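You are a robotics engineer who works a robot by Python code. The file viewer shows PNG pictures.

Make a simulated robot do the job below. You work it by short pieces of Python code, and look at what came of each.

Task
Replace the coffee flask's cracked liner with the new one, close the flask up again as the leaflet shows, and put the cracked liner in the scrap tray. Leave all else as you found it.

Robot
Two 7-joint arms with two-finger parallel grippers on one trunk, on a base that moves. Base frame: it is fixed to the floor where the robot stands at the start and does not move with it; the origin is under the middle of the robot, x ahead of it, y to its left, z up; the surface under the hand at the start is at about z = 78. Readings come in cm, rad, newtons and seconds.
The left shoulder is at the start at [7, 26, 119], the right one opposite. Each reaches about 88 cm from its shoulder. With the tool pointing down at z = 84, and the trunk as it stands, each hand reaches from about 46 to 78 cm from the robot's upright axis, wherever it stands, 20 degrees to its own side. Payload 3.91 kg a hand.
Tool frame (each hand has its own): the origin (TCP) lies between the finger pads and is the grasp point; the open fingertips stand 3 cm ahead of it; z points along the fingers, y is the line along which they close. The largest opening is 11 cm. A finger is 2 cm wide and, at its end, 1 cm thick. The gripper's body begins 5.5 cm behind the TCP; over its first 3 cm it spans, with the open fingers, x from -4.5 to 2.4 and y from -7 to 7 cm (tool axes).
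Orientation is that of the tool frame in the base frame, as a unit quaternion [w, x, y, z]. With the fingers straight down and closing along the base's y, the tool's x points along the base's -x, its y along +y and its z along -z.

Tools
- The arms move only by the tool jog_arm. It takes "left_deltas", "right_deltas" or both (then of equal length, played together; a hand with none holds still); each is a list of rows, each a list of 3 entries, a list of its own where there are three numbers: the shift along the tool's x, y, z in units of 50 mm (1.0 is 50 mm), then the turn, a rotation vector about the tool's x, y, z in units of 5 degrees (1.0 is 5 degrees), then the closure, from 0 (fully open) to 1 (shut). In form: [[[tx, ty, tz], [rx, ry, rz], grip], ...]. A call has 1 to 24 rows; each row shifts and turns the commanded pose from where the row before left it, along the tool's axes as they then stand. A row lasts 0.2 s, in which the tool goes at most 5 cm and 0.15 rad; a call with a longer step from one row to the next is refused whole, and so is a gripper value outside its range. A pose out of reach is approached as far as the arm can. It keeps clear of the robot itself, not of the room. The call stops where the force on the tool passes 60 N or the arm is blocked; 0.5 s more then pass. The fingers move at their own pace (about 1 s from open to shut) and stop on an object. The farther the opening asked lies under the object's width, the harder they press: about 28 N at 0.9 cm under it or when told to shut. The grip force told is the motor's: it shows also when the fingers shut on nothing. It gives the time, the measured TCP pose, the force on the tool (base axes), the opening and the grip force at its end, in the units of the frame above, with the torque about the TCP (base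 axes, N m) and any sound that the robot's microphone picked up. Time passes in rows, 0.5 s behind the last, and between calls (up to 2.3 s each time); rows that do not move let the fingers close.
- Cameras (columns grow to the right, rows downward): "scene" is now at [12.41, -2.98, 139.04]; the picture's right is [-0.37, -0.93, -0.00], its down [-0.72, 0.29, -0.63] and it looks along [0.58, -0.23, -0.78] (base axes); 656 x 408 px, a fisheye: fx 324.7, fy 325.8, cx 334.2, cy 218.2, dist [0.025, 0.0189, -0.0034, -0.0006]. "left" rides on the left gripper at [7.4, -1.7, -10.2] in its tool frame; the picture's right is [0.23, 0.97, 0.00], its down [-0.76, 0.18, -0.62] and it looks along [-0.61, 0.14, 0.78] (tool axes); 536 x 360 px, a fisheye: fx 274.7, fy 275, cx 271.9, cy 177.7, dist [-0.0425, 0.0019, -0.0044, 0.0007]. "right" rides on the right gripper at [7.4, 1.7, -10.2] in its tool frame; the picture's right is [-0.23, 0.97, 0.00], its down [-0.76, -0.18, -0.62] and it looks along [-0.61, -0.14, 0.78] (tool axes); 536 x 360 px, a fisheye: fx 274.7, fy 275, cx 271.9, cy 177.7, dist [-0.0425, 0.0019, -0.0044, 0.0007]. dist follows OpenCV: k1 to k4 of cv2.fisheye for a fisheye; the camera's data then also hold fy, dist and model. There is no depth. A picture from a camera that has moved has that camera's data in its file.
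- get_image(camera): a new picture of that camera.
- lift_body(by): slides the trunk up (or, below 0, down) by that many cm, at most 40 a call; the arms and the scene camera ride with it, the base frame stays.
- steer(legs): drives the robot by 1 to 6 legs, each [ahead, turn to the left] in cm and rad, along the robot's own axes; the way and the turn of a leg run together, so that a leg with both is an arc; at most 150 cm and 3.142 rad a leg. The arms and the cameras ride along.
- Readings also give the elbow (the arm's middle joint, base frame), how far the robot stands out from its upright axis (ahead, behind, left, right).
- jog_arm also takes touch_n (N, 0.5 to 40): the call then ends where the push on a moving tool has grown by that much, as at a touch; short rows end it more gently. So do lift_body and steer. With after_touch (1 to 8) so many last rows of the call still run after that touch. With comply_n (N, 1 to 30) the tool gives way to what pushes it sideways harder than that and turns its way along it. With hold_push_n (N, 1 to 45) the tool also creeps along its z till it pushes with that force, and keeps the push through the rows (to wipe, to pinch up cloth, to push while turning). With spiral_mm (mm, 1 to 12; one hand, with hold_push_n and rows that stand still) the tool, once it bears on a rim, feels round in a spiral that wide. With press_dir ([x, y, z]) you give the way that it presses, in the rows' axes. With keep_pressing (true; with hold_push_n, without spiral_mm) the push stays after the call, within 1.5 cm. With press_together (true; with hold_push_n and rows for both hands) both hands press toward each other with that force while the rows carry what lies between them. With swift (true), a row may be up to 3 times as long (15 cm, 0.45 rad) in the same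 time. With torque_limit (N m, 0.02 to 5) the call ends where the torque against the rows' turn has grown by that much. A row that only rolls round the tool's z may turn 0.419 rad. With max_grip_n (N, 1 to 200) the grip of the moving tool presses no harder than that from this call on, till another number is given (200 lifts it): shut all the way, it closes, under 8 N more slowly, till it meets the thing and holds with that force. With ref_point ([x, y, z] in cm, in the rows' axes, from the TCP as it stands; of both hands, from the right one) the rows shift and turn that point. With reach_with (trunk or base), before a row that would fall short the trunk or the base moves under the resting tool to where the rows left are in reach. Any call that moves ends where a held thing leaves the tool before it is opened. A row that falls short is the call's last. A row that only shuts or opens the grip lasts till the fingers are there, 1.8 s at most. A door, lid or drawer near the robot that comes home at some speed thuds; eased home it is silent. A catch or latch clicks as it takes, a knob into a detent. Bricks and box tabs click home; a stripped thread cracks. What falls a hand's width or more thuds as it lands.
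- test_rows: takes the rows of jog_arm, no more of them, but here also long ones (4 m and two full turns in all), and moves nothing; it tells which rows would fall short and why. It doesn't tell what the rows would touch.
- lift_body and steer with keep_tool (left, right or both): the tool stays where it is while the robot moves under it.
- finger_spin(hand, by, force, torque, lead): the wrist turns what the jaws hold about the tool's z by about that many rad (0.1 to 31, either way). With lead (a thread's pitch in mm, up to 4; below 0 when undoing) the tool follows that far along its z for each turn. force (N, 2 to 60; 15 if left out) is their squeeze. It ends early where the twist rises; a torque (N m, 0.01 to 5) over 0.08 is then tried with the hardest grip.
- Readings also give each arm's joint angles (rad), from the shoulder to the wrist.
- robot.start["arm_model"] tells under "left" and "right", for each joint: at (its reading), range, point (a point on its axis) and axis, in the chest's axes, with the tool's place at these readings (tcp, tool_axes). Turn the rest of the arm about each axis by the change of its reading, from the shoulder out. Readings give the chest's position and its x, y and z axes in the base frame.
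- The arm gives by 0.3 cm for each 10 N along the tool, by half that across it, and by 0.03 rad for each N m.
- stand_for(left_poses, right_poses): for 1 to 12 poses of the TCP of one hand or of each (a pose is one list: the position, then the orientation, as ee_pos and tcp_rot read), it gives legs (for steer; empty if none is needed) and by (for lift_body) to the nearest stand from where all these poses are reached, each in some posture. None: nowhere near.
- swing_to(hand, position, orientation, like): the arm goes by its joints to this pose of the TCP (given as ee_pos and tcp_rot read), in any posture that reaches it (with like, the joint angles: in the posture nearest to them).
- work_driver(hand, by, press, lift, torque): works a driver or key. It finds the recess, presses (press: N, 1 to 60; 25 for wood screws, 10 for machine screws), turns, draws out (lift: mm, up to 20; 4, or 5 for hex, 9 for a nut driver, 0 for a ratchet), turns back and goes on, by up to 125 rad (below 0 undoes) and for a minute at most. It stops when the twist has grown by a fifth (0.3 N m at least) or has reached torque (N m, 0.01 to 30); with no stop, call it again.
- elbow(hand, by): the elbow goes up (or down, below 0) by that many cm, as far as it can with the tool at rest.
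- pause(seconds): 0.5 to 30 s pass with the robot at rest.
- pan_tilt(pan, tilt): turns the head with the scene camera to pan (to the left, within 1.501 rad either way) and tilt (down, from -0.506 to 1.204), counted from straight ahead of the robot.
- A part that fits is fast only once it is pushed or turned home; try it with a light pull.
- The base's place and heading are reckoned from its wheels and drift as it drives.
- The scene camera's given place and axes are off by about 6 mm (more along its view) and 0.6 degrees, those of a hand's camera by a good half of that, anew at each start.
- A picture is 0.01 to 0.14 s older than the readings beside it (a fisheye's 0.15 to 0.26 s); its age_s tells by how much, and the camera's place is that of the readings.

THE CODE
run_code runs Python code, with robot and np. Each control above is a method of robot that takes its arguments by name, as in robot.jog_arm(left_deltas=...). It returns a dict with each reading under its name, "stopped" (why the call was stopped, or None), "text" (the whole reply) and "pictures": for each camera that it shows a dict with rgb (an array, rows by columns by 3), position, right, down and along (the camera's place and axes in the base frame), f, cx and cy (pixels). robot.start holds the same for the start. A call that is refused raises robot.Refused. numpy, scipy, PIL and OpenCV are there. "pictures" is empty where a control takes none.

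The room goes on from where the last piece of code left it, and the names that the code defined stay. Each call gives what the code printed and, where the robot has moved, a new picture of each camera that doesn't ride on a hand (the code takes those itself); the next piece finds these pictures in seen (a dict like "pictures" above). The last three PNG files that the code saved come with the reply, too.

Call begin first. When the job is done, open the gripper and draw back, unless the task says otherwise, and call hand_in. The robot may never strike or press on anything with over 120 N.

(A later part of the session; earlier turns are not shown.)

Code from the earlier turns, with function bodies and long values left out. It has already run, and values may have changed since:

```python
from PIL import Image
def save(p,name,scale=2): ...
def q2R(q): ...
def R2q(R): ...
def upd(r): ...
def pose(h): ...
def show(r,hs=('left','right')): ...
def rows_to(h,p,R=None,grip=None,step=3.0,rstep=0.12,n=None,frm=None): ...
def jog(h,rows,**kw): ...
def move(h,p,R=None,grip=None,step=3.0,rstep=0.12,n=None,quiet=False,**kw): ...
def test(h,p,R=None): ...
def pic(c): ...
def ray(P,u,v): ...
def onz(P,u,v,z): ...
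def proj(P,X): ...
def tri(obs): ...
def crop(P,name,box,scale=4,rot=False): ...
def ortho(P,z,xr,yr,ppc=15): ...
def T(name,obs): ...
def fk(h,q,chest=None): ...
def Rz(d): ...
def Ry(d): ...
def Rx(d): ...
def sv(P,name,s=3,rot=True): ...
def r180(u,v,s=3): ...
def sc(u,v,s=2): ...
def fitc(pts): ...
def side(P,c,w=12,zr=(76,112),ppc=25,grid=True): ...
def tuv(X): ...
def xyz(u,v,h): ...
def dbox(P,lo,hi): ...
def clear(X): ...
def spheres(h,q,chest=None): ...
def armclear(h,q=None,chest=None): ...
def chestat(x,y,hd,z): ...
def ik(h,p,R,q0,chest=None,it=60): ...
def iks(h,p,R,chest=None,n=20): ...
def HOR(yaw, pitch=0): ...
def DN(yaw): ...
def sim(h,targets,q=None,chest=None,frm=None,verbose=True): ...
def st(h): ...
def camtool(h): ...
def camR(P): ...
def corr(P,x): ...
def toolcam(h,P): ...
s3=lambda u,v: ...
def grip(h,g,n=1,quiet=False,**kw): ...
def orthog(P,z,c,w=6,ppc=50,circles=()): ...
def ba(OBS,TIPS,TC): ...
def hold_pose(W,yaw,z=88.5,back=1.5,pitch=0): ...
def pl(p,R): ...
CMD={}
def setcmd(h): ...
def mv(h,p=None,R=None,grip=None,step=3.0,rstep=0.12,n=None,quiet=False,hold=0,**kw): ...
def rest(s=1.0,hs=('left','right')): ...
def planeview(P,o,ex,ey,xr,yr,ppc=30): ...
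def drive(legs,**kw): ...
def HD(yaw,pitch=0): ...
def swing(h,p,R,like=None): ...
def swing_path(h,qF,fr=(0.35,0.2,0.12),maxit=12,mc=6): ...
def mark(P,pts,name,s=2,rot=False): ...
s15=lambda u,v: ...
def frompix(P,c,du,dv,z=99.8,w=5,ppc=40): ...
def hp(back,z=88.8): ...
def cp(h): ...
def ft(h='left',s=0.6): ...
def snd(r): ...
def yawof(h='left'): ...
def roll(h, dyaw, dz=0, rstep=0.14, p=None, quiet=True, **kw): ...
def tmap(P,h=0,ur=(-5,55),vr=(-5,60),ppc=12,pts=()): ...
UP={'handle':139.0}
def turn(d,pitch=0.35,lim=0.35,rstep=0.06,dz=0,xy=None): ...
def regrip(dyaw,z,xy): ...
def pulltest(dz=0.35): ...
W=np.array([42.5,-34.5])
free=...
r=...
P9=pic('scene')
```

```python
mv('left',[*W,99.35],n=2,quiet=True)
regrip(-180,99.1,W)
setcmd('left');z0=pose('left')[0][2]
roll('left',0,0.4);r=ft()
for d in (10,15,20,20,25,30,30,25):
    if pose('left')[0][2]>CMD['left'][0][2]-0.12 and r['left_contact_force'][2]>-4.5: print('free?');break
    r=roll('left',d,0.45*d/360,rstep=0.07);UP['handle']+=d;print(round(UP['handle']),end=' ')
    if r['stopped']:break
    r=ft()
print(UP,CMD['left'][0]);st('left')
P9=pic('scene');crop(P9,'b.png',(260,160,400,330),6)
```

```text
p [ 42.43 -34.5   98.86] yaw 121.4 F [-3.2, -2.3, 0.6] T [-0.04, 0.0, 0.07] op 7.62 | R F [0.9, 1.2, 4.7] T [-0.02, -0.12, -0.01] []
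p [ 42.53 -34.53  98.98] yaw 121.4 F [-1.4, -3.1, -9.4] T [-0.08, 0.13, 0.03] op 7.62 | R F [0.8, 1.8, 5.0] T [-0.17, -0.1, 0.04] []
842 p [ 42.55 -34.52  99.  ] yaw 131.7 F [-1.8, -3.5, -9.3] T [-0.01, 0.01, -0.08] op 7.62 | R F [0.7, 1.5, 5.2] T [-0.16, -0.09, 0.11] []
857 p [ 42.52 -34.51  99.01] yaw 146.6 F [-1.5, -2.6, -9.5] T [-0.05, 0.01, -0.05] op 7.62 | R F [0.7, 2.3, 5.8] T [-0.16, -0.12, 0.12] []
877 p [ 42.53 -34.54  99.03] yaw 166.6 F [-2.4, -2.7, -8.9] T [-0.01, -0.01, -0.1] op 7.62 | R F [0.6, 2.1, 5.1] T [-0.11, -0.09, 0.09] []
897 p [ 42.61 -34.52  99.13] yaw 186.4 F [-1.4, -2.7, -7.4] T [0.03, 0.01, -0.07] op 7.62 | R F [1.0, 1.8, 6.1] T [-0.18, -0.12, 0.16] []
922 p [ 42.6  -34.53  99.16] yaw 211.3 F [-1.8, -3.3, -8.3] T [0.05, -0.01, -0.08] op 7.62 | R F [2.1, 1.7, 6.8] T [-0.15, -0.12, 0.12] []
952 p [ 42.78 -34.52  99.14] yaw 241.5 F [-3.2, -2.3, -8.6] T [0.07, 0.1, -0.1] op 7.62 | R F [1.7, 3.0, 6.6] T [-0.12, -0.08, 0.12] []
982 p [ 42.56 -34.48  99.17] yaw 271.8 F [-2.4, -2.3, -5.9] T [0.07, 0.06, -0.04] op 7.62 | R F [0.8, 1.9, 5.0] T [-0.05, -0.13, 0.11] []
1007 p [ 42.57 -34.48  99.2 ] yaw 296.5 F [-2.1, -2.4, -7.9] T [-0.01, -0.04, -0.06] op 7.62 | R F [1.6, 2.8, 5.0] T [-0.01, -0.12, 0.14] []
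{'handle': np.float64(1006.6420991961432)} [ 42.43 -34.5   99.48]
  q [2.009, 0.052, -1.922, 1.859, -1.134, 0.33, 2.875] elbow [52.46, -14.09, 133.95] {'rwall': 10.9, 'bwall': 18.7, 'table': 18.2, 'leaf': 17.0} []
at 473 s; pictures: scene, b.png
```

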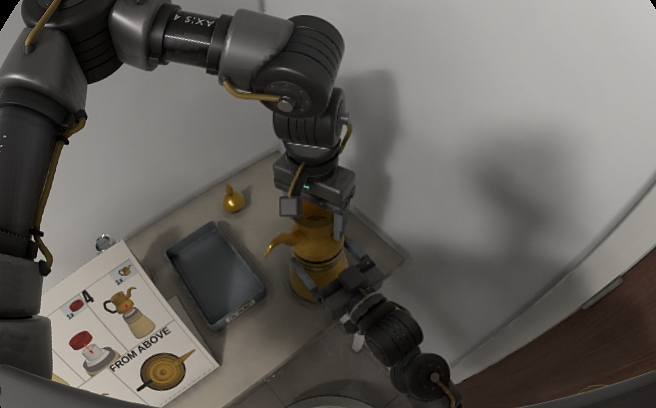

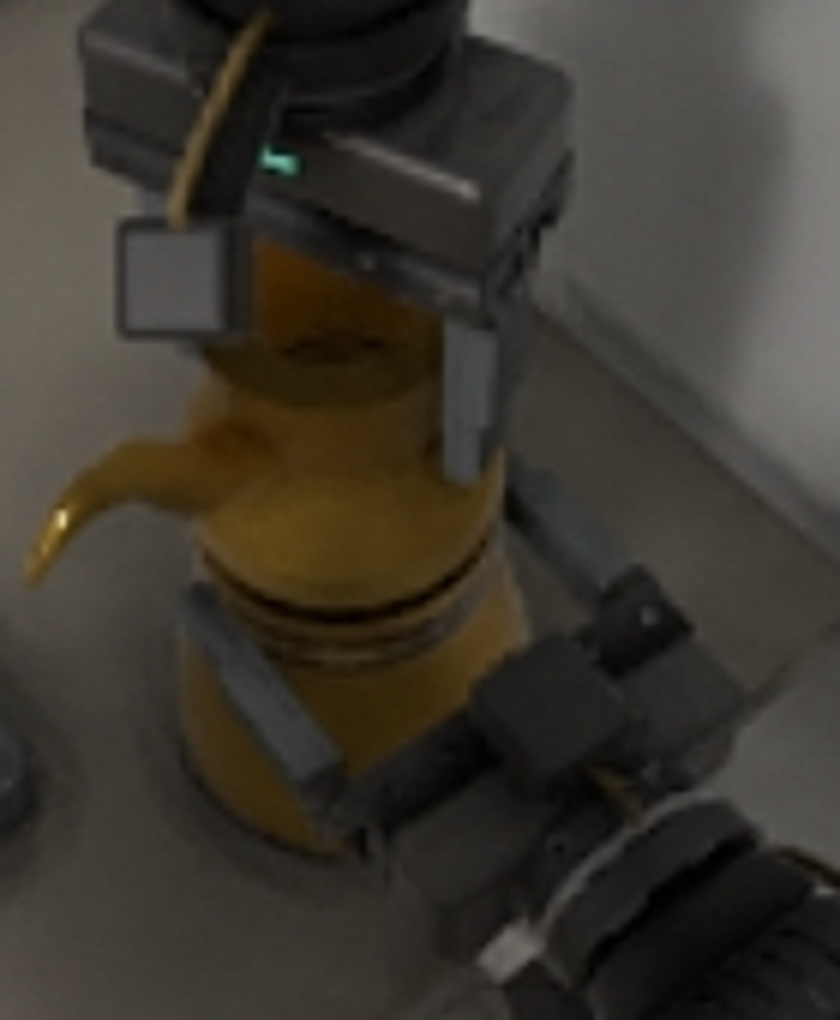

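```python
mv('left',[*W,99.25],n=2,quiet=True)
regrip(-180,99.3,W)
setcmd('left');z0=pose('left')[0][2]
roll('left',0,0.35);r=ft()
for d in (10,15,20,20,25,30,30,30):
    if pose('left')[0][2]>CMD['left'][0][2]-0.15 and r['left_contact_force'][2]>-4.5: print('free?');break
    r=roll('left',d,0.45*d/360,rstep=0.07);UP['handle']+=d;print(round(UP['handle']),end=' ')
    if r['stopped']:break
    r=ft()
print(UP,CMD['left'][0]);st('left')
P9=pic('scene');crop(P9,'b.png',(260,160,400,330),6)
```

```text
p [ 42.36 -34.47  99.3 ] yaw 116.4 F [0.0, -2.8, -0.6] T [0.18, -0.03, 0.05] op 7.6 | R F [-0.2, 2.6, 4.5] T [-0.21, -0.06, -0.34] []
p [ 42.39 -34.44  99.31] yaw 116.4 F [0.3, -4.7, -6.5] T [-0.07, 0.03, 0.03] op 7.6 | R F [-1.0, 2.5, 5.0] T [-0.06, -0.05, 0.08] []
1017 p [ 42.46 -34.48  99.37] yaw 126.2 F [-0.6, -2.1, -7.6] T [-0.05, 0.0, -0.05] op 7.6 | R F [-0.5, 1.9, 4.1] T [-0.1, -0.04, 0.14] []
1032 p [ 42.45 -34.52  99.38] yaw 141.1 F [-0.5, -1.8, -8.8] T [0.06, -0.03, -0.02] op 7.6 | R F [-0.5, 1.5, 5.1] T [-0.03, -0.15, 0.14] []
1052 p [ 42.47 -34.52  99.41] yaw 161.4 F [-2.2, -1.5, -5.8] T [0.03, -0.04, -0.03] op 7.6 | R F [0.7, 1.7, 5.7] T [-0.07, -0.05, 0.13] []
1072 p [ 42.36 -34.46  99.41] yaw 181.5 F [-1.9, -2.5, -6.3] T [0.04, -0.05, -0.04] op 7.6 | R F [0.9, 1.4, 5.4] T [-0.05, -0.05, 0.12] []
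1097 p [ 42.37 -34.49  99.44] yaw 206.1 F [-1.7, -4.1, -6.9] T [0.02, 0.03, -0.05] op 7.6 | R F [0.1, 2.0, 5.9] T [-0.14, -0.12, 0.15] []
1127 p [ 42.5  -34.6   99.47] yaw 236.6 F [-0.8, -3.3, -6.9] T [0.04, 0.04, -0.06] op 7.6 | R F [0.8, 3.0, 5.5] T [-0.13, -0.11, 0.17] []
1157 p [ 42.48 -34.61  99.49] yaw 266.2 F [-0.1, -5.2, -4.5] T [0.03, -0.04, -0.04] op 7.6 | R F [0.3, 2.7, 5.2] T [-0.12, -0.15, 0.09] []
1187 p [ 42.52 -34.63  99.52] yaw 296.4 F [-0.3, -3.5, -5.6] T [0.07, 0.04, -0.1] op 7.6 | R F [-0.2, 2.3, 4.7] T [-0.13, -0.18, 0.14] []
{'handle': np.float64(1186.6420991961431)} [ 42.36 -34.47  99.87]
  q [2.016, 0.054, -1.911, 1.862, -1.141, 0.335, 2.873] elbow [52.73, -13.94, 134.01] {'rwall': 10.9, 'bwall': 18.8, 'table': 18.5, 'leaf': 17.0} []
at 504 s; pictures: scene, b.png
```

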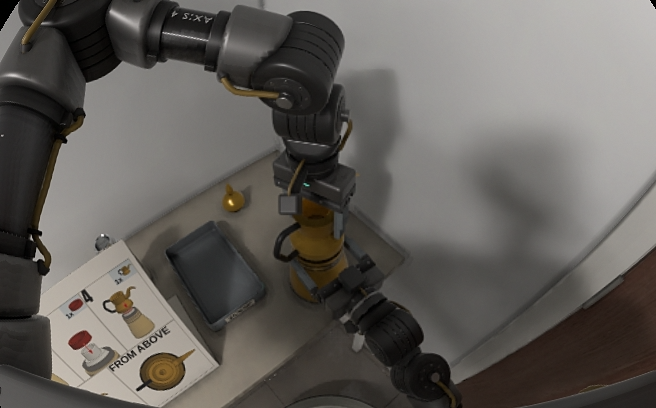

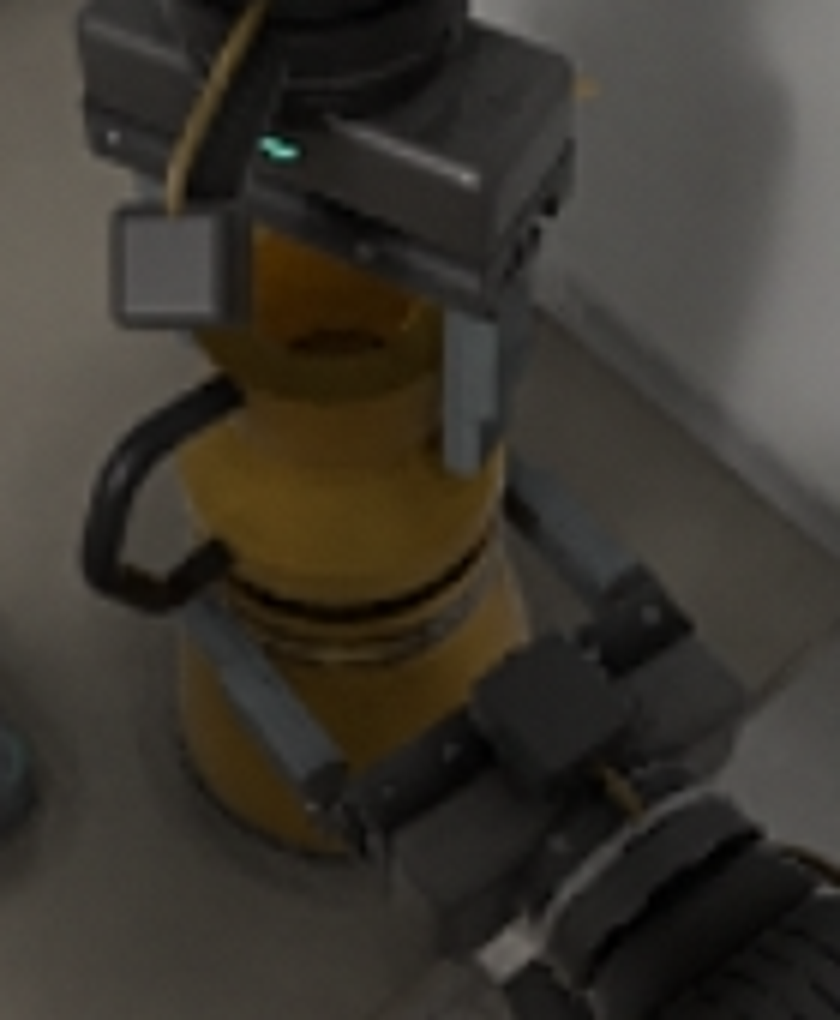

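```python
def isfree(r): return pose('left')[0][2]>CMD['left'][0][2]-0.2 and r['left_contact_force'][2]>-4.5
roll('left',8,0.06,rstep=0.05);UP['handle']+=8;r=ft()
if not isfree(r):
    mv('left',[*W,99.6],n=2,quiet=True)
    regrip(-180,99.5,W)
    setcmd('left')
    roll('left',0,0.4);r=ft()
    for d in (10,15,20,20,25,30,30,20):
        if isfree(r): print('free?');break
        r=roll('left',d,0.45*d/360,rstep=0.07);UP['handle']+=d;print(round(UP['handle']),end=' ')
        if r['stopped']:break
        r=ft()
print(UP,CMD['left'][0]);st('left')
P9=pic('scene');crop(P9,'b.png',(260,160,400,330),6)
```

```text
p [ 42.46 -34.42  99.66] yaw 304.5 F [-1.2, -1.9, -1.7] T [-0.12, 0.09, 0.0] op 7.6 | R F [-0.6, 1.5, 5.5] T [0.08, -0.12, 0.36] []
p [ 42.39 -34.53  99.7 ] yaw 124.5 F [0.1, 0.2, 0.5] T [-0.13, -0.01, -0.04] op 7.61 | R F [-1.9, 0.2, 4.0] T [0.24, -0.12, 0.44] []
p [ 42.44 -34.57 100.05] yaw 124.5 F [0.1, -0.1, -2.2] T [-0.03, 0.02, -0.01] op 7.61 | R F [-1.3, -0.5, 5.1] T [0.2, -0.01, 0.45] []
free?
{'handle': np.float64(1194.6420991961431)} [ 42.39 -34.53 100.1 ]
  q [2.213, -0.038, -2.189, 1.883, -0.785, 0.438, -0.04] elbow [47.8, -14.42, 139.58] {'rwall': 8.3, 'bwall': 23.3, 'table': 19.0, 'leaf': 19.7} []
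at 520 s; pictures: scene, b.png
```

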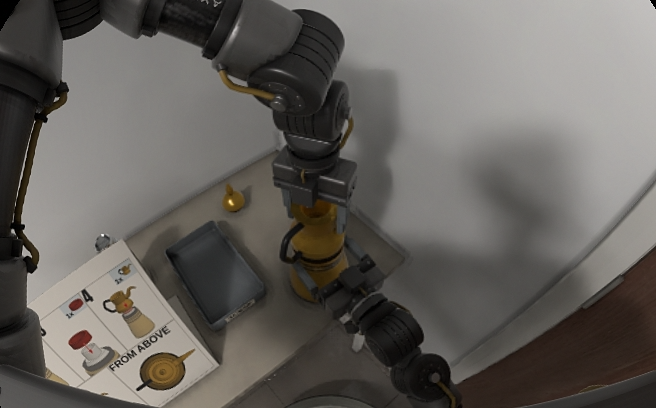

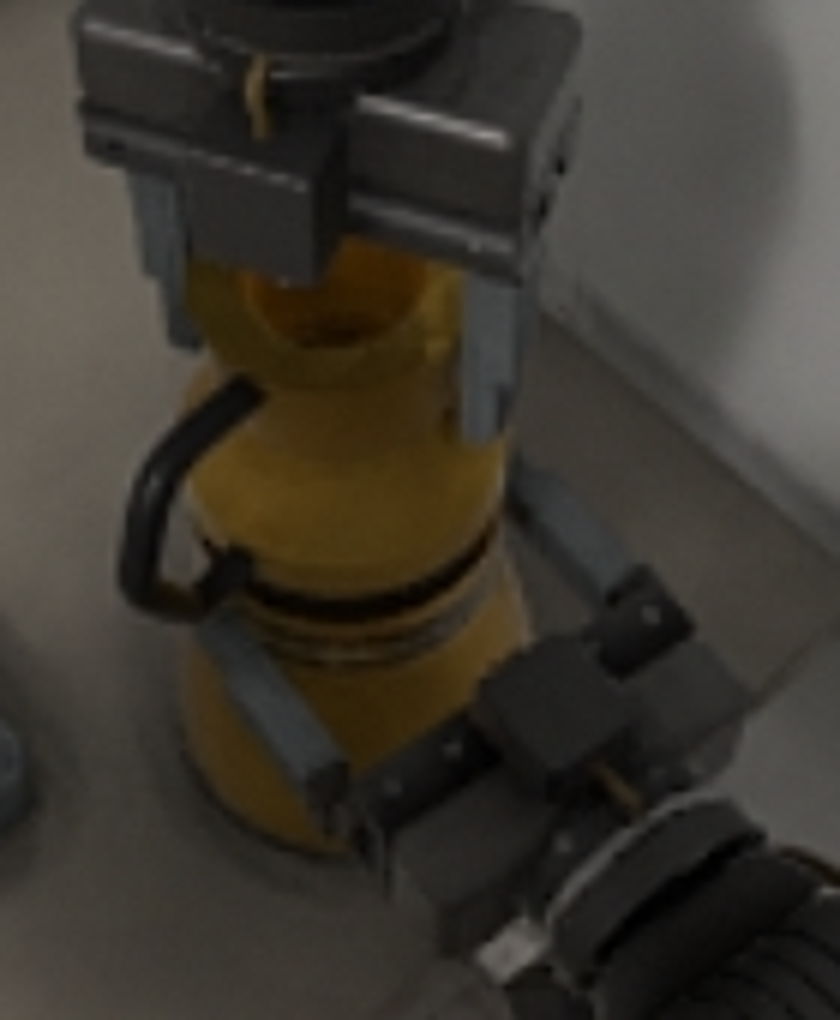

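```python
setcmd('left');UPFREE=(np.array([42.42,-34.55,99.7]),124.5)
W=np.array([42.44,-34.55])
mv('left',[*W,104],step=0.3,touch_n=4);ft()
mv('left',[*W,109],step=0.8,touch_n=4)
L14=cp('left');sv(L14,'c.png',2,False)
P9=pic('scene');crop(P9,'b.png',(260,130,400,330),5)
```

```text
t 523.3 stopped None
  left [42.53, -34.54, 103.95] [-0.002, 0.885, -0.466, -0.001] F [0.4, -0.8, -1.5] T [0.02, -0.02, 0.02] open 7.61 gf 28.1
p [ 42.53 -34.53 103.94] yaw 124.5 F [0.6, 0.2, -2.3] T [-0.03, -0.02, -0.03] op 7.61 | R F [-2.9, -0.4, 4.4] T [0.24, -0.13, 0.42] []
t 526.4 stopped None
  left [42.47, -34.57, 109.04] [-0.002, 0.885, -0.466, -0.001] F [-0.2, -0.6, -2.5] T [-0.01, 0.0, 0.01] open 7.61 gf 28.1
at 526 s; pictures: scene, c.png, b.png
```

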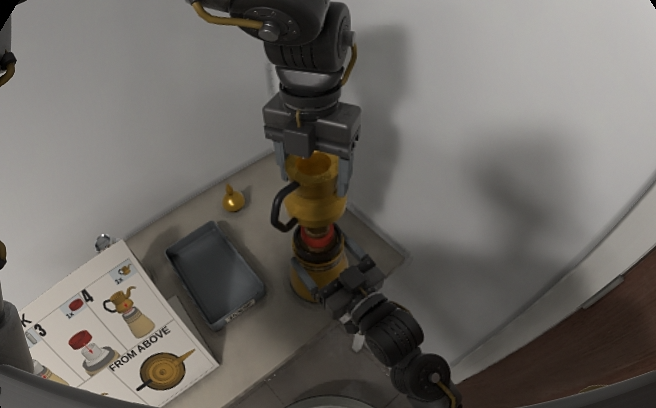

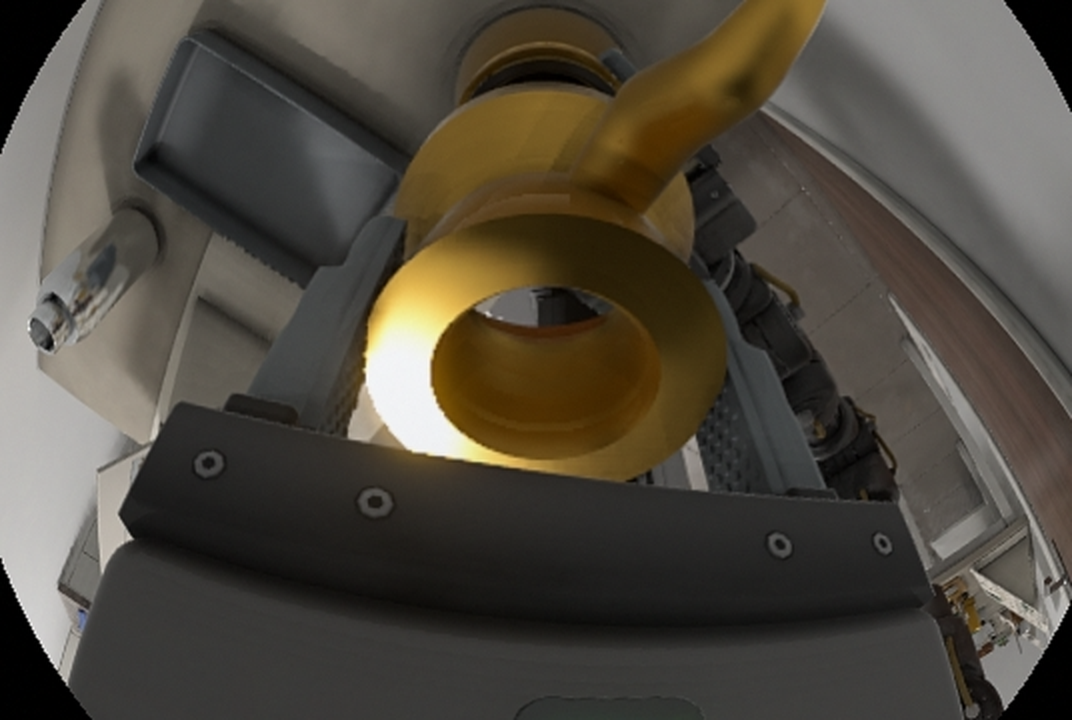

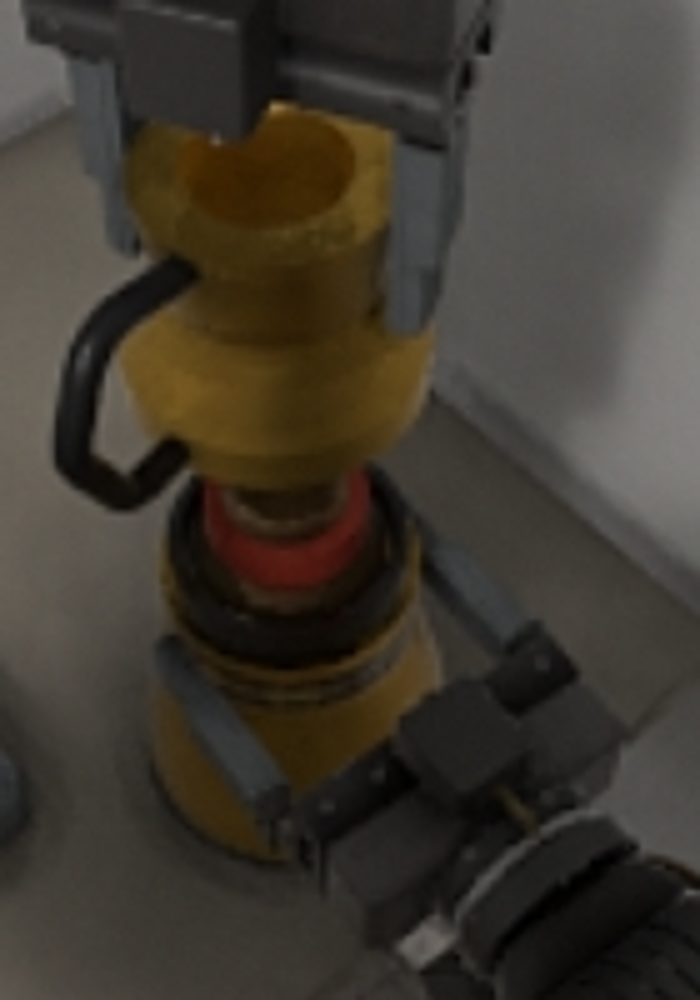

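```python
UPP=xyz(26.5,14.5,0)[:2];print(UPP)
sim('left',[([*UPP,109],DN(124.5)),([*UPP,84.5],DN(124.5))])
mv('left',[*UPP,109],step=1.5,quiet=True)
mv('left',[*UPP,87.5],step=1.5,touch_n=4);st('left')
mv('left',[*UPP,83.5],step=0.2,touch_n=3.5);ft()
UPPOSE=pose('left')
L15=cp('left');sv(L15,'c.png',2,False)
P9=pic('scene');crop(P9,'b.png',(220,110,400,330),5)
```

```text
[ 59.67 -35.15]
[ 59.67 -35.15 109.  ] True [ 2.28  0.02 -2.45  1.4  -0.83  0.84 -0.56] {'rwall': 6.1, 'bwall': 13.2, 'table': 27.9, 'leaf': 19.9} elbow [ 48.72 -11.66 141.4 ]
[ 59.67 -35.15  84.5 ] True [ 1.83  0.   -2.51  1.36 -0.68  0.43 -0.5 ] {'rwall': 6.1, 'bwall': 13.2, 'table': 3.5, 'leaf': 12.4} elbow [ 54.13 -16.06 125.73]
t 538.1 stopped None
  left [59.9, -35.18, 87.41] [-0.003, 0.885, -0.466, -0.001] F [-0.4, -0.5, -1.7] T [0.0, 0.01, 0.0] open 7.61 gf 28.1
  q [1.772, 0.096, -2.224, 1.309, -1.004, 0.349, -0.684] elbow [56.04, -13.85, 124.43] {'rwall': 6.0, 'bwall': 13.0, 'table': 6.6, 'leaf': 11.2} []
t 541.5 stopped stopped in row 15 (left hand): the force on the tool changed by as much as was asked; the commanded pose now lies on the row's line, as far along as the tool got
  left [59.75, -35.21, 85.0] [-0.002, 0.885, -0.466, -0.001] F [0.3, -0.1, -0.5] T [0.02, -0.05, -0.03] open 7.61 gf 28.3
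p [ 59.75 -35.21  85.  ] yaw 124.5 F [0.1, -0.5, 1.2] T [0.09, -0.03, 0.02] op 7.61 | R F [-2.0, 0.3, 1.7] T [0.33, 0.03, 0.14] []
at 542 s; pictures: scene, c.png, b.png
```

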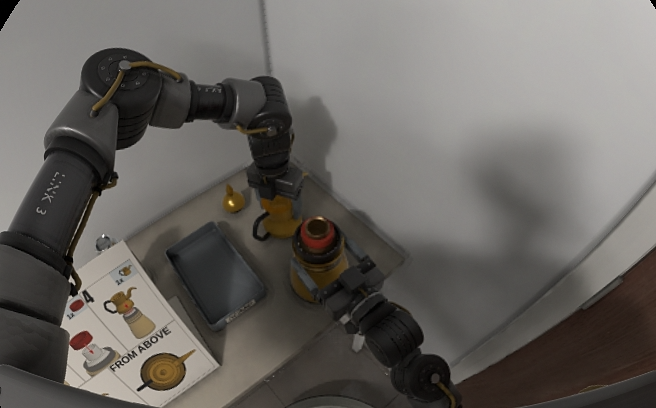

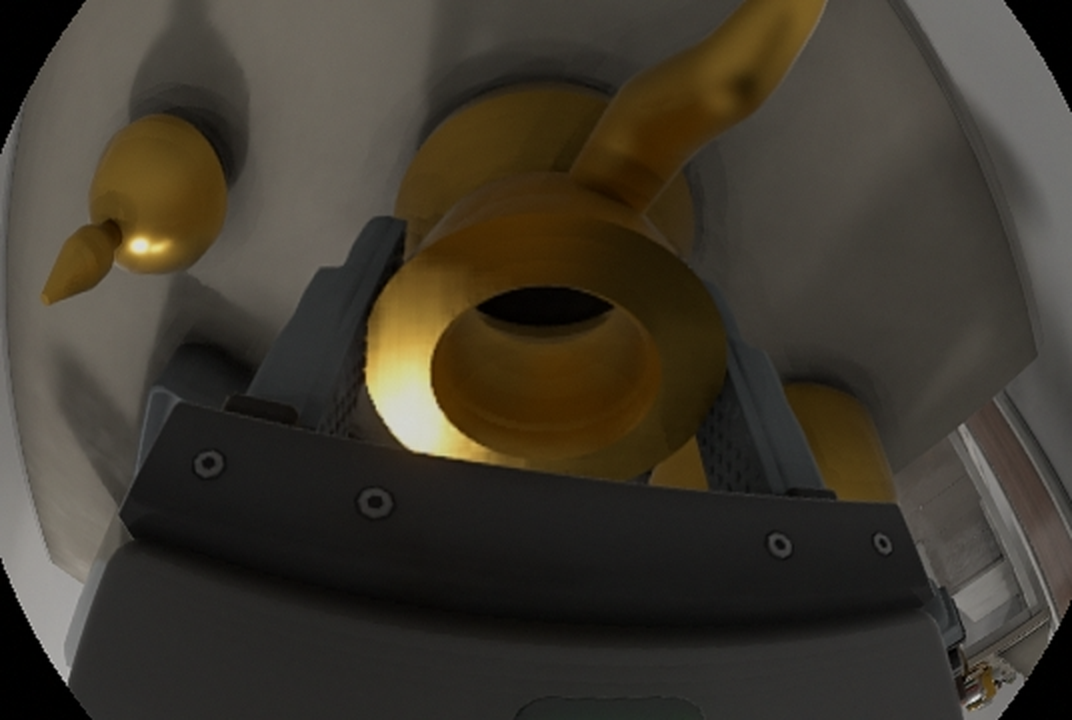

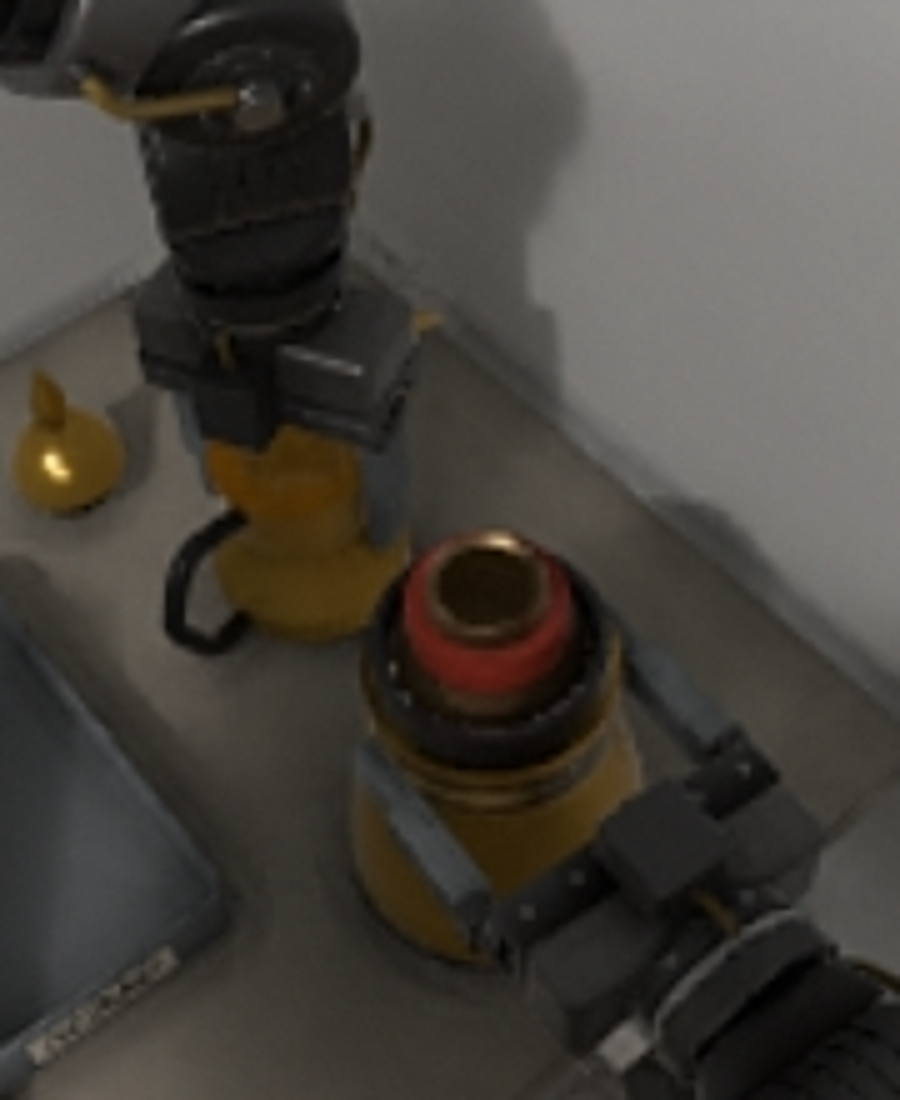

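```python
grip('left',0.05)
setcmd('left');mv('left',UPPOSE[0]+[0,0,8],step=1.0,quiet=True)
mv('left',[*UPP,104],step=2.0,quiet=True)
mv('left',[*W,102],DN(110),step=2.0,hold=2,quiet=True)
RV=[cp('left')]
roll('left',90);rest(0.5,('left',));RV.append(cp('left'))
roll('left',90);rest(0.5,('left',));RV.append(cp('left'))
Image.fromarray(np.hstack([P['rgb'][:180,180:360] for P in RV])).resize((1620,540),Image.LANCZOS).save('a.png')
Image.fromarray(np.vstack([np.hstack([orthog(P,z,W,5,50,rr) for P in RV]) for z,rr in((96.3,(1.95,)),(95.5,(2.85,)))])).save('b.png')
```

```text
t 542.9 stopped None
  left [59.99, -35.29, 85.02] [0.002, 0.885, -0.466, -0.002] F [-0.3, 0.4, 0.8] T [0.0, -0.04, 0.0] open 10.42 gf 0.0
t 552.2 stopped None
  left [42.2, -34.5, 101.89] [0.0, 0.985, 0.172, 0.004] F [-0.6, 0.5, -0.3] T [0.01, -0.01, 0.03] open 10.42 gf 0.0
t 555.5 stopped None
  left [42.21, -34.48, 101.85] [0.001, 0.576, 0.817, 0.002] F [0.4, -0.5, -0.7] T [0.01, 0.03, 0.03] open 10.42 gf 0.0
at 556 s; pictures: scene, a.png, b.png
```

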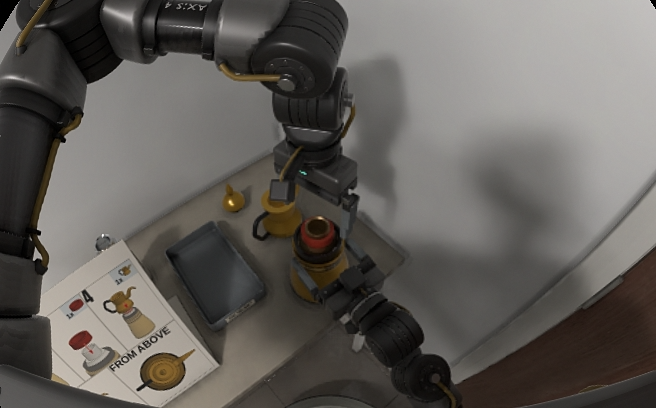

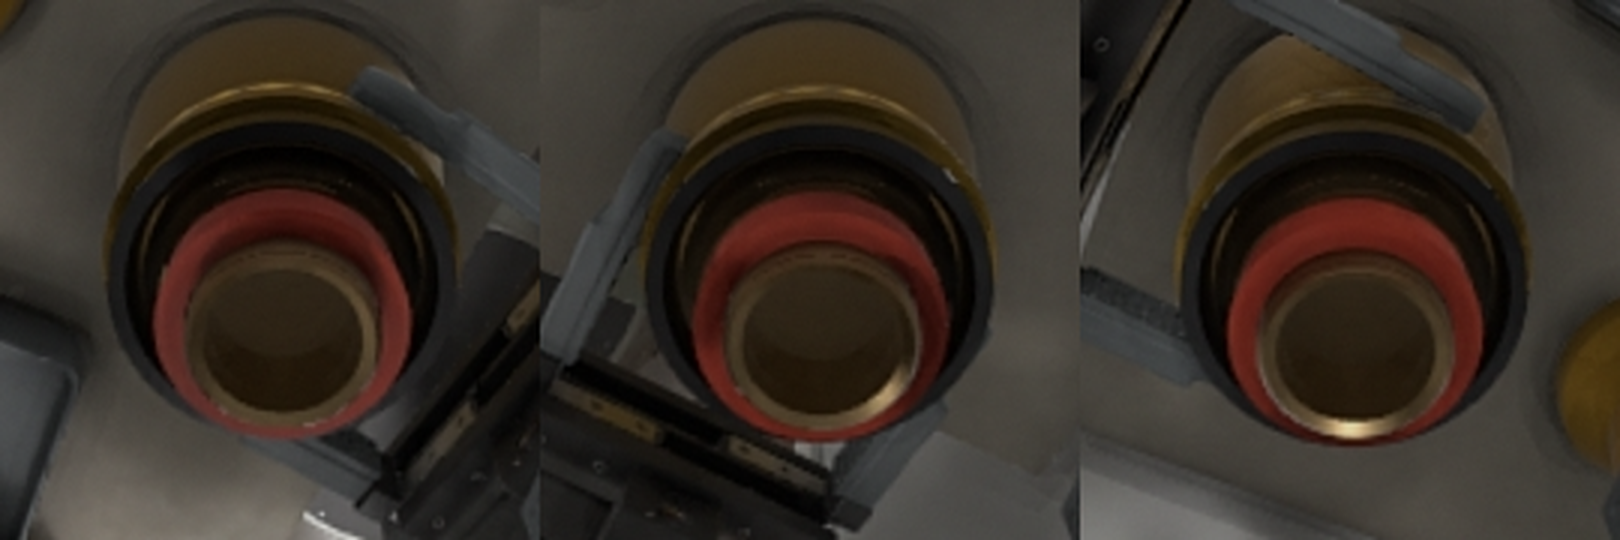

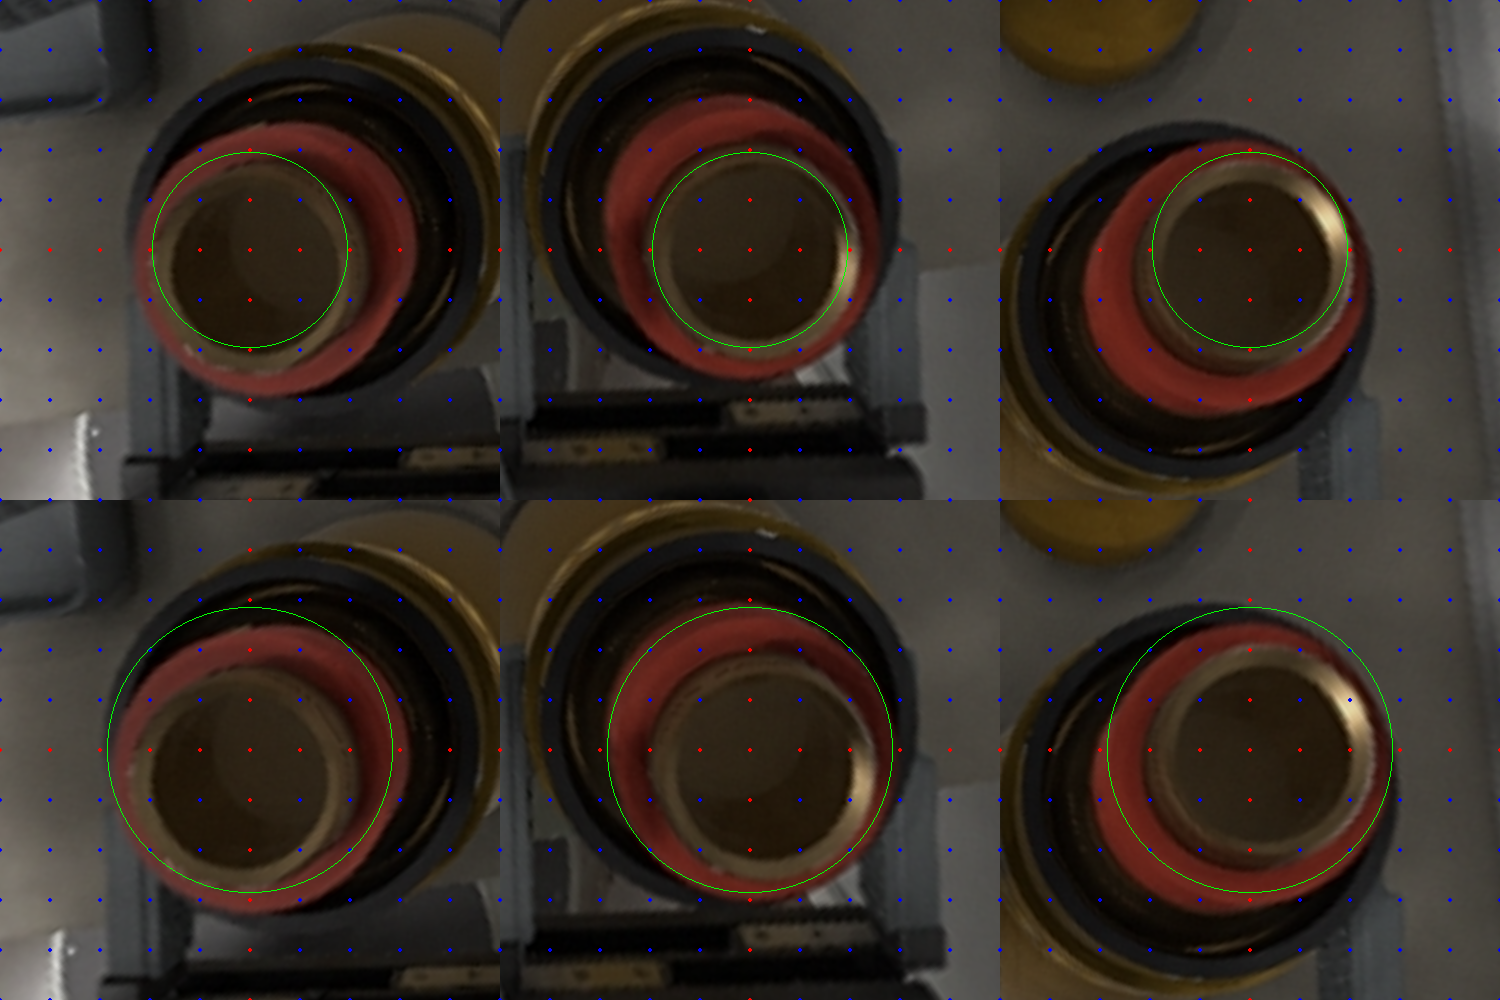

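```python
N=np.array([42.2,-34.62])
setcmd('left');roll('left',145-yawof());st('left')
for nm,(u,v) in dict(front=(6.5,34),back=(38,10),mid=(18,24)).items():
    pp=xyz(u,v,0)[:2];print(nm,pp)
    sim('left',[([*pp,102],DN(145)),([*pp,81],DN(145))])
    rows=rows_to('left',[*pp,102],DN(145),n=4)+rows_to('left',[*pp,81],DN(145),n=6,frm=(np.r_[pp,102],DN(145)))
    print(robot.test_rows(left_deltas=rows)['text'])
P9=pic('scene')
Image.fromarray(side(P9,onz(P9,318,228,96.3)[:2],7,(86,100),60)).save('a.png');print(onz(P9,318,228,96.3))
```

```text
q [2.159, 0.021, -2.035, 1.883, -0.967, 0.426, 0.284] elbow [50.02, -13.47, 138.32] {'rwall': 10.8, 'bwall': 21.4, 'table': 20.8, 'leaf': 19.3} []
front [ 37.77 -17.81]
[ 37.77 -17.81 102.  ] False [ 2.64 -0.07 -2.57  2.51 -0.22  0.17  0.51] {'rwall': 14.2, 'bwall': 17.7, 'table': 20.9, 'leaf': 7.9} elbow [ 38.73  -8.4  150.5 ]
[ 37.77 -17.81  81.  ] False [ 1.85 -0.07 -2.57  2.33 -0.58 -0.37  0.47] {'rwall': 25.2, 'bwall': 19.5, 'table': -0.0, 'leaf': 3.4} elbow [ 52.22 -18.08 126.49]
left hand would fall short: row 5 (row 5: joint 3, 4 at its end (1 is at the shoulder); short by 2.2 cm and 0.017 rad; another posture of the arm reaches the last pose; with reach_with the robot looks for a place from which the rows are in reach)
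back [ 71.57 -38.45]
[ 71.57 -38.45 102.  ] False [ 1.95 -0.06 -2.57  0.81 -0.9   0.95 -0.53] {'rwall': 4.6, 'bwall': 1.4, 'table': 20.6, 'leaf': 15.8} elbow [ 51.77 -17.1  130.23]
[ 71.57 -38.45  81.  ] False [ 1.52 -0.1  -2.57  0.52 -0.81  0.8  -0.57] {'rwall': 4.2, 'bwall': 0.5, 'table': -0.0, 'leaf': 6.1} elbow [ 51.85 -19.28 114.2 ]
left hand would fall short: row 4, 5, 6, 7, 8, 9, 10 (row 4: joint 3 at its end (1 is at the shoulder); short by 1.8 cm and 0.0 rad; another posture of the arm reaches the last pose; with reach_with the robot looks for a place from which the rows are in reach)
mid [ 50.24 -26.58]
[ 50.24 -26.58 102.  ] True [ 2.19  0.27 -2.15  1.99 -0.98  0.39  0.09] {'rwall': 13.1, 'bwall': 15.9, 'table': 20.9, 'leaf': 13.3} elbow [ 54.42  -4.91 138.99]
[ 50.24 -26.58  81.  ] True [ 1.75  0.18 -2.33  1.84 -0.83 -0.    0.01] {'rwall': 17.8, 'bwall': 13.1, 'table': 0.0, 'leaf': 7.9} elbow [ 57.84 -10.88 123.39]
every row is in reach
[ 41.8  -33.87  96.3 ]
at 560 s; pictures: scene, a.png
```

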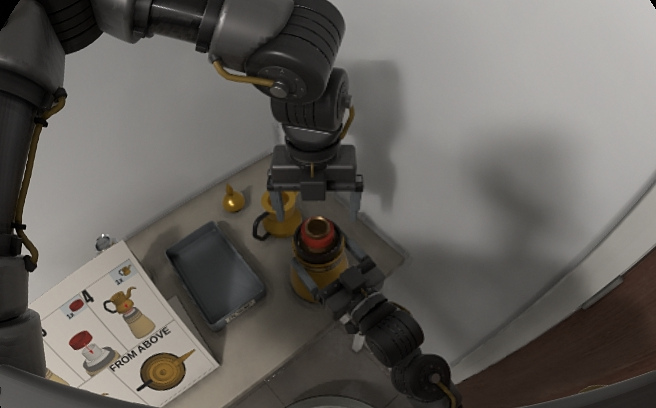

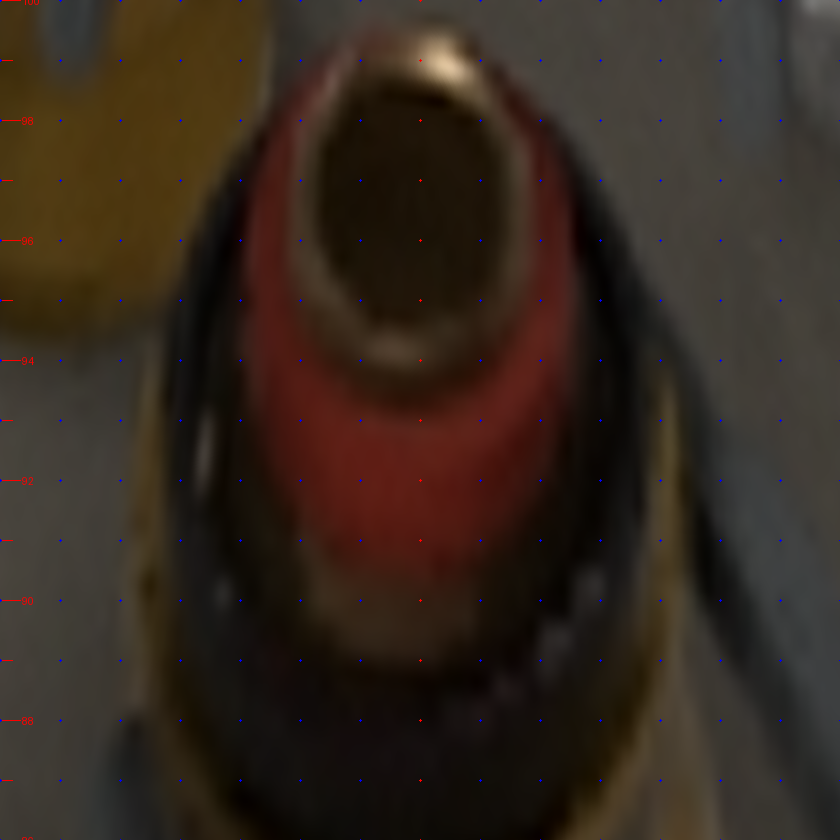

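```python
RINGP=xyz(41,33,0)[:2];print(RINGP)
def testpath(h,tg):
    rows=[];frm=CMD[h]
    for p,R in tg:
        rows+=rows_to(h,p,R,n=max(1,min(6,24//len(tg))),frm=frm);frm=(np.array(p,float),R)
    print(robot.test_rows(**{h+'_deltas':rows})['text'])
for yw in (6,20):
    tg=[([*N,102],DN(yw)),([*RINGP,102],DN(yw)),([*RINGP,81],DN(yw))]
    sim('left',tg);testpath('left',tg)
```

```text
[ 72.19 -15.26]
[ 42.2  -34.62 102.  ] True [ 2.32 -0.08 -2.28  1.9  -0.64  0.5  -2.06] {'rwall': 6.6, 'bwall': 21.6, 'table': 20.9, 'leaf': 19.4} elbow [ 45.12 -14.23 142.76]
[ 72.19 -15.26 102.  ] False [ 2.22  0.49 -2.57  1.56 -0.92  0.56 -3.  ] {'rwall': 11.0, 'bwall': 1.0, 'table': 20.9, 'leaf': 12.8} elbow [ 57.35   3.42 137.46]
[ 72.19 -15.26  81.  ] False [ 1.78  0.47 -2.57  1.41 -0.7   0.31 -3.  ] {'rwall': 25.6, 'bwall': 0.4, 'table': 0.0, 'leaf': 9.9} elbow [ 61.56  -0.15 123.36]
left hand would fall short: row 12 (row 12: joint 3, 7 at its end (1 is at the shoulder); short by 0.9 cm and 0.0 rad; another posture of the arm reaches the last pose; with reach_with the robot looks for a place from which the rows are in reach)
[ 42.2  -34.62 102.  ] True [ 2.3  -0.07 -2.25  1.9  -0.67  0.49 -1.82] {'rwall': 6.6, 'bwall': 21.6, 'table': 20.9, 'leaf': 19.4} elbow [ 45.67 -14.11 142.39]
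[ 72.19 -15.26 102.  ] True [ 2.22  0.48 -2.57  1.53 -0.93  0.59 -2.8 ] {'rwall': 11.4, 'bwall': 0.3, 'table': 21.0, 'leaf': 12.4} elbow [ 57.47   3.24 137.22]
[ 72.19 -15.26  81.  ] True [ 1.78  0.47 -2.56  1.4  -0.7   0.32 -2.77] {'rwall': 26.1, 'bwall': 0.3, 'table': 0.0, 'leaf': 9.9} elbow [ 61.58  -0.11 123.27]
every row is in reach
at 560 s; pictures: scene
```

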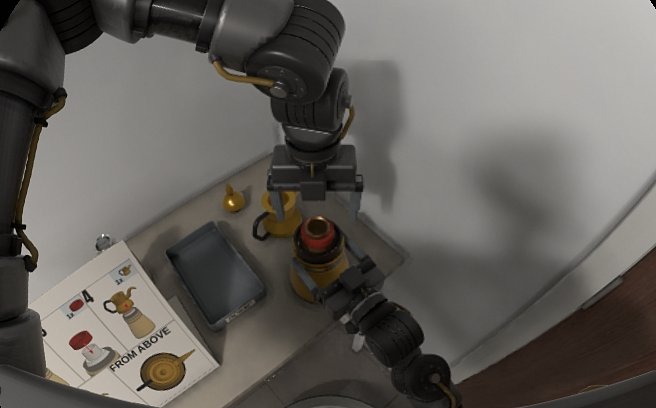

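```python
setcmd('left')
mv('left',[*N,99.5],DN(145),grip=0.33,step=1.0,hold=2,quiet=True)
setcmd('left');mv('left',[*N,97.55],DN(145),step=0.4,touch_n=3,hold=2)
La=cp('left')
grip('left',1.0,max_grip_n=6);ft()
grip('left',1.0,max_grip_n=20);ft()
Lb=cp('left');RINGGRIP=pose('left')
Image.fromarray(np.hstack([P['rgb'][:240,130:400] for P in (La,Lb)])).resize((1620,720),Image.LANCZOS).save('a.png')
P9=pic('scene');crop(P9,'b.png',(270,190,370,290),8)
```

```text
t 562.4 stopped None
  left [42.15, -34.53, 97.42] [0.001, 0.954, -0.3, 0.001] F [1.1, -0.4, 1.0] T [0.01, 0.03, 0.01] open 7.41 gf 0.2
t 564.2 stopped None
  left [42.17, -34.55, 97.46] [0.0, 0.954, -0.3, 0.002] F [0.2, -0.6, -0.5] T [0.02, 0.02, -0.02] open 5.53 gf 7.8
p [ 42.17 -34.55  97.45] yaw 145.1 F [0.6, 0.0, 0.0] T [0.01, 0.01, 0.0] op 5.5 | R F [-1.7, -0.7, 1.4] T [-0.23, -0.01, -0.12] []
t 565.4 stopped None
  left [42.16, -34.56, 97.44] [0.0, 0.954, -0.3, 0.001] F [1.1, -0.4, 0.2] T [-0.01, -0.01, 0.0] open 5.5 gf 18.1
p [ 42.15 -34.57  97.43] yaw 145.1 F [0.3, -0.7, -0.3] T [0.04, 0.0, -0.02] op 5.5 | R F [-1.5, -0.6, 0.7] T [0.12, 0.0, 0.21] []
at 566 s; pictures: scene, a.png, b.png
```

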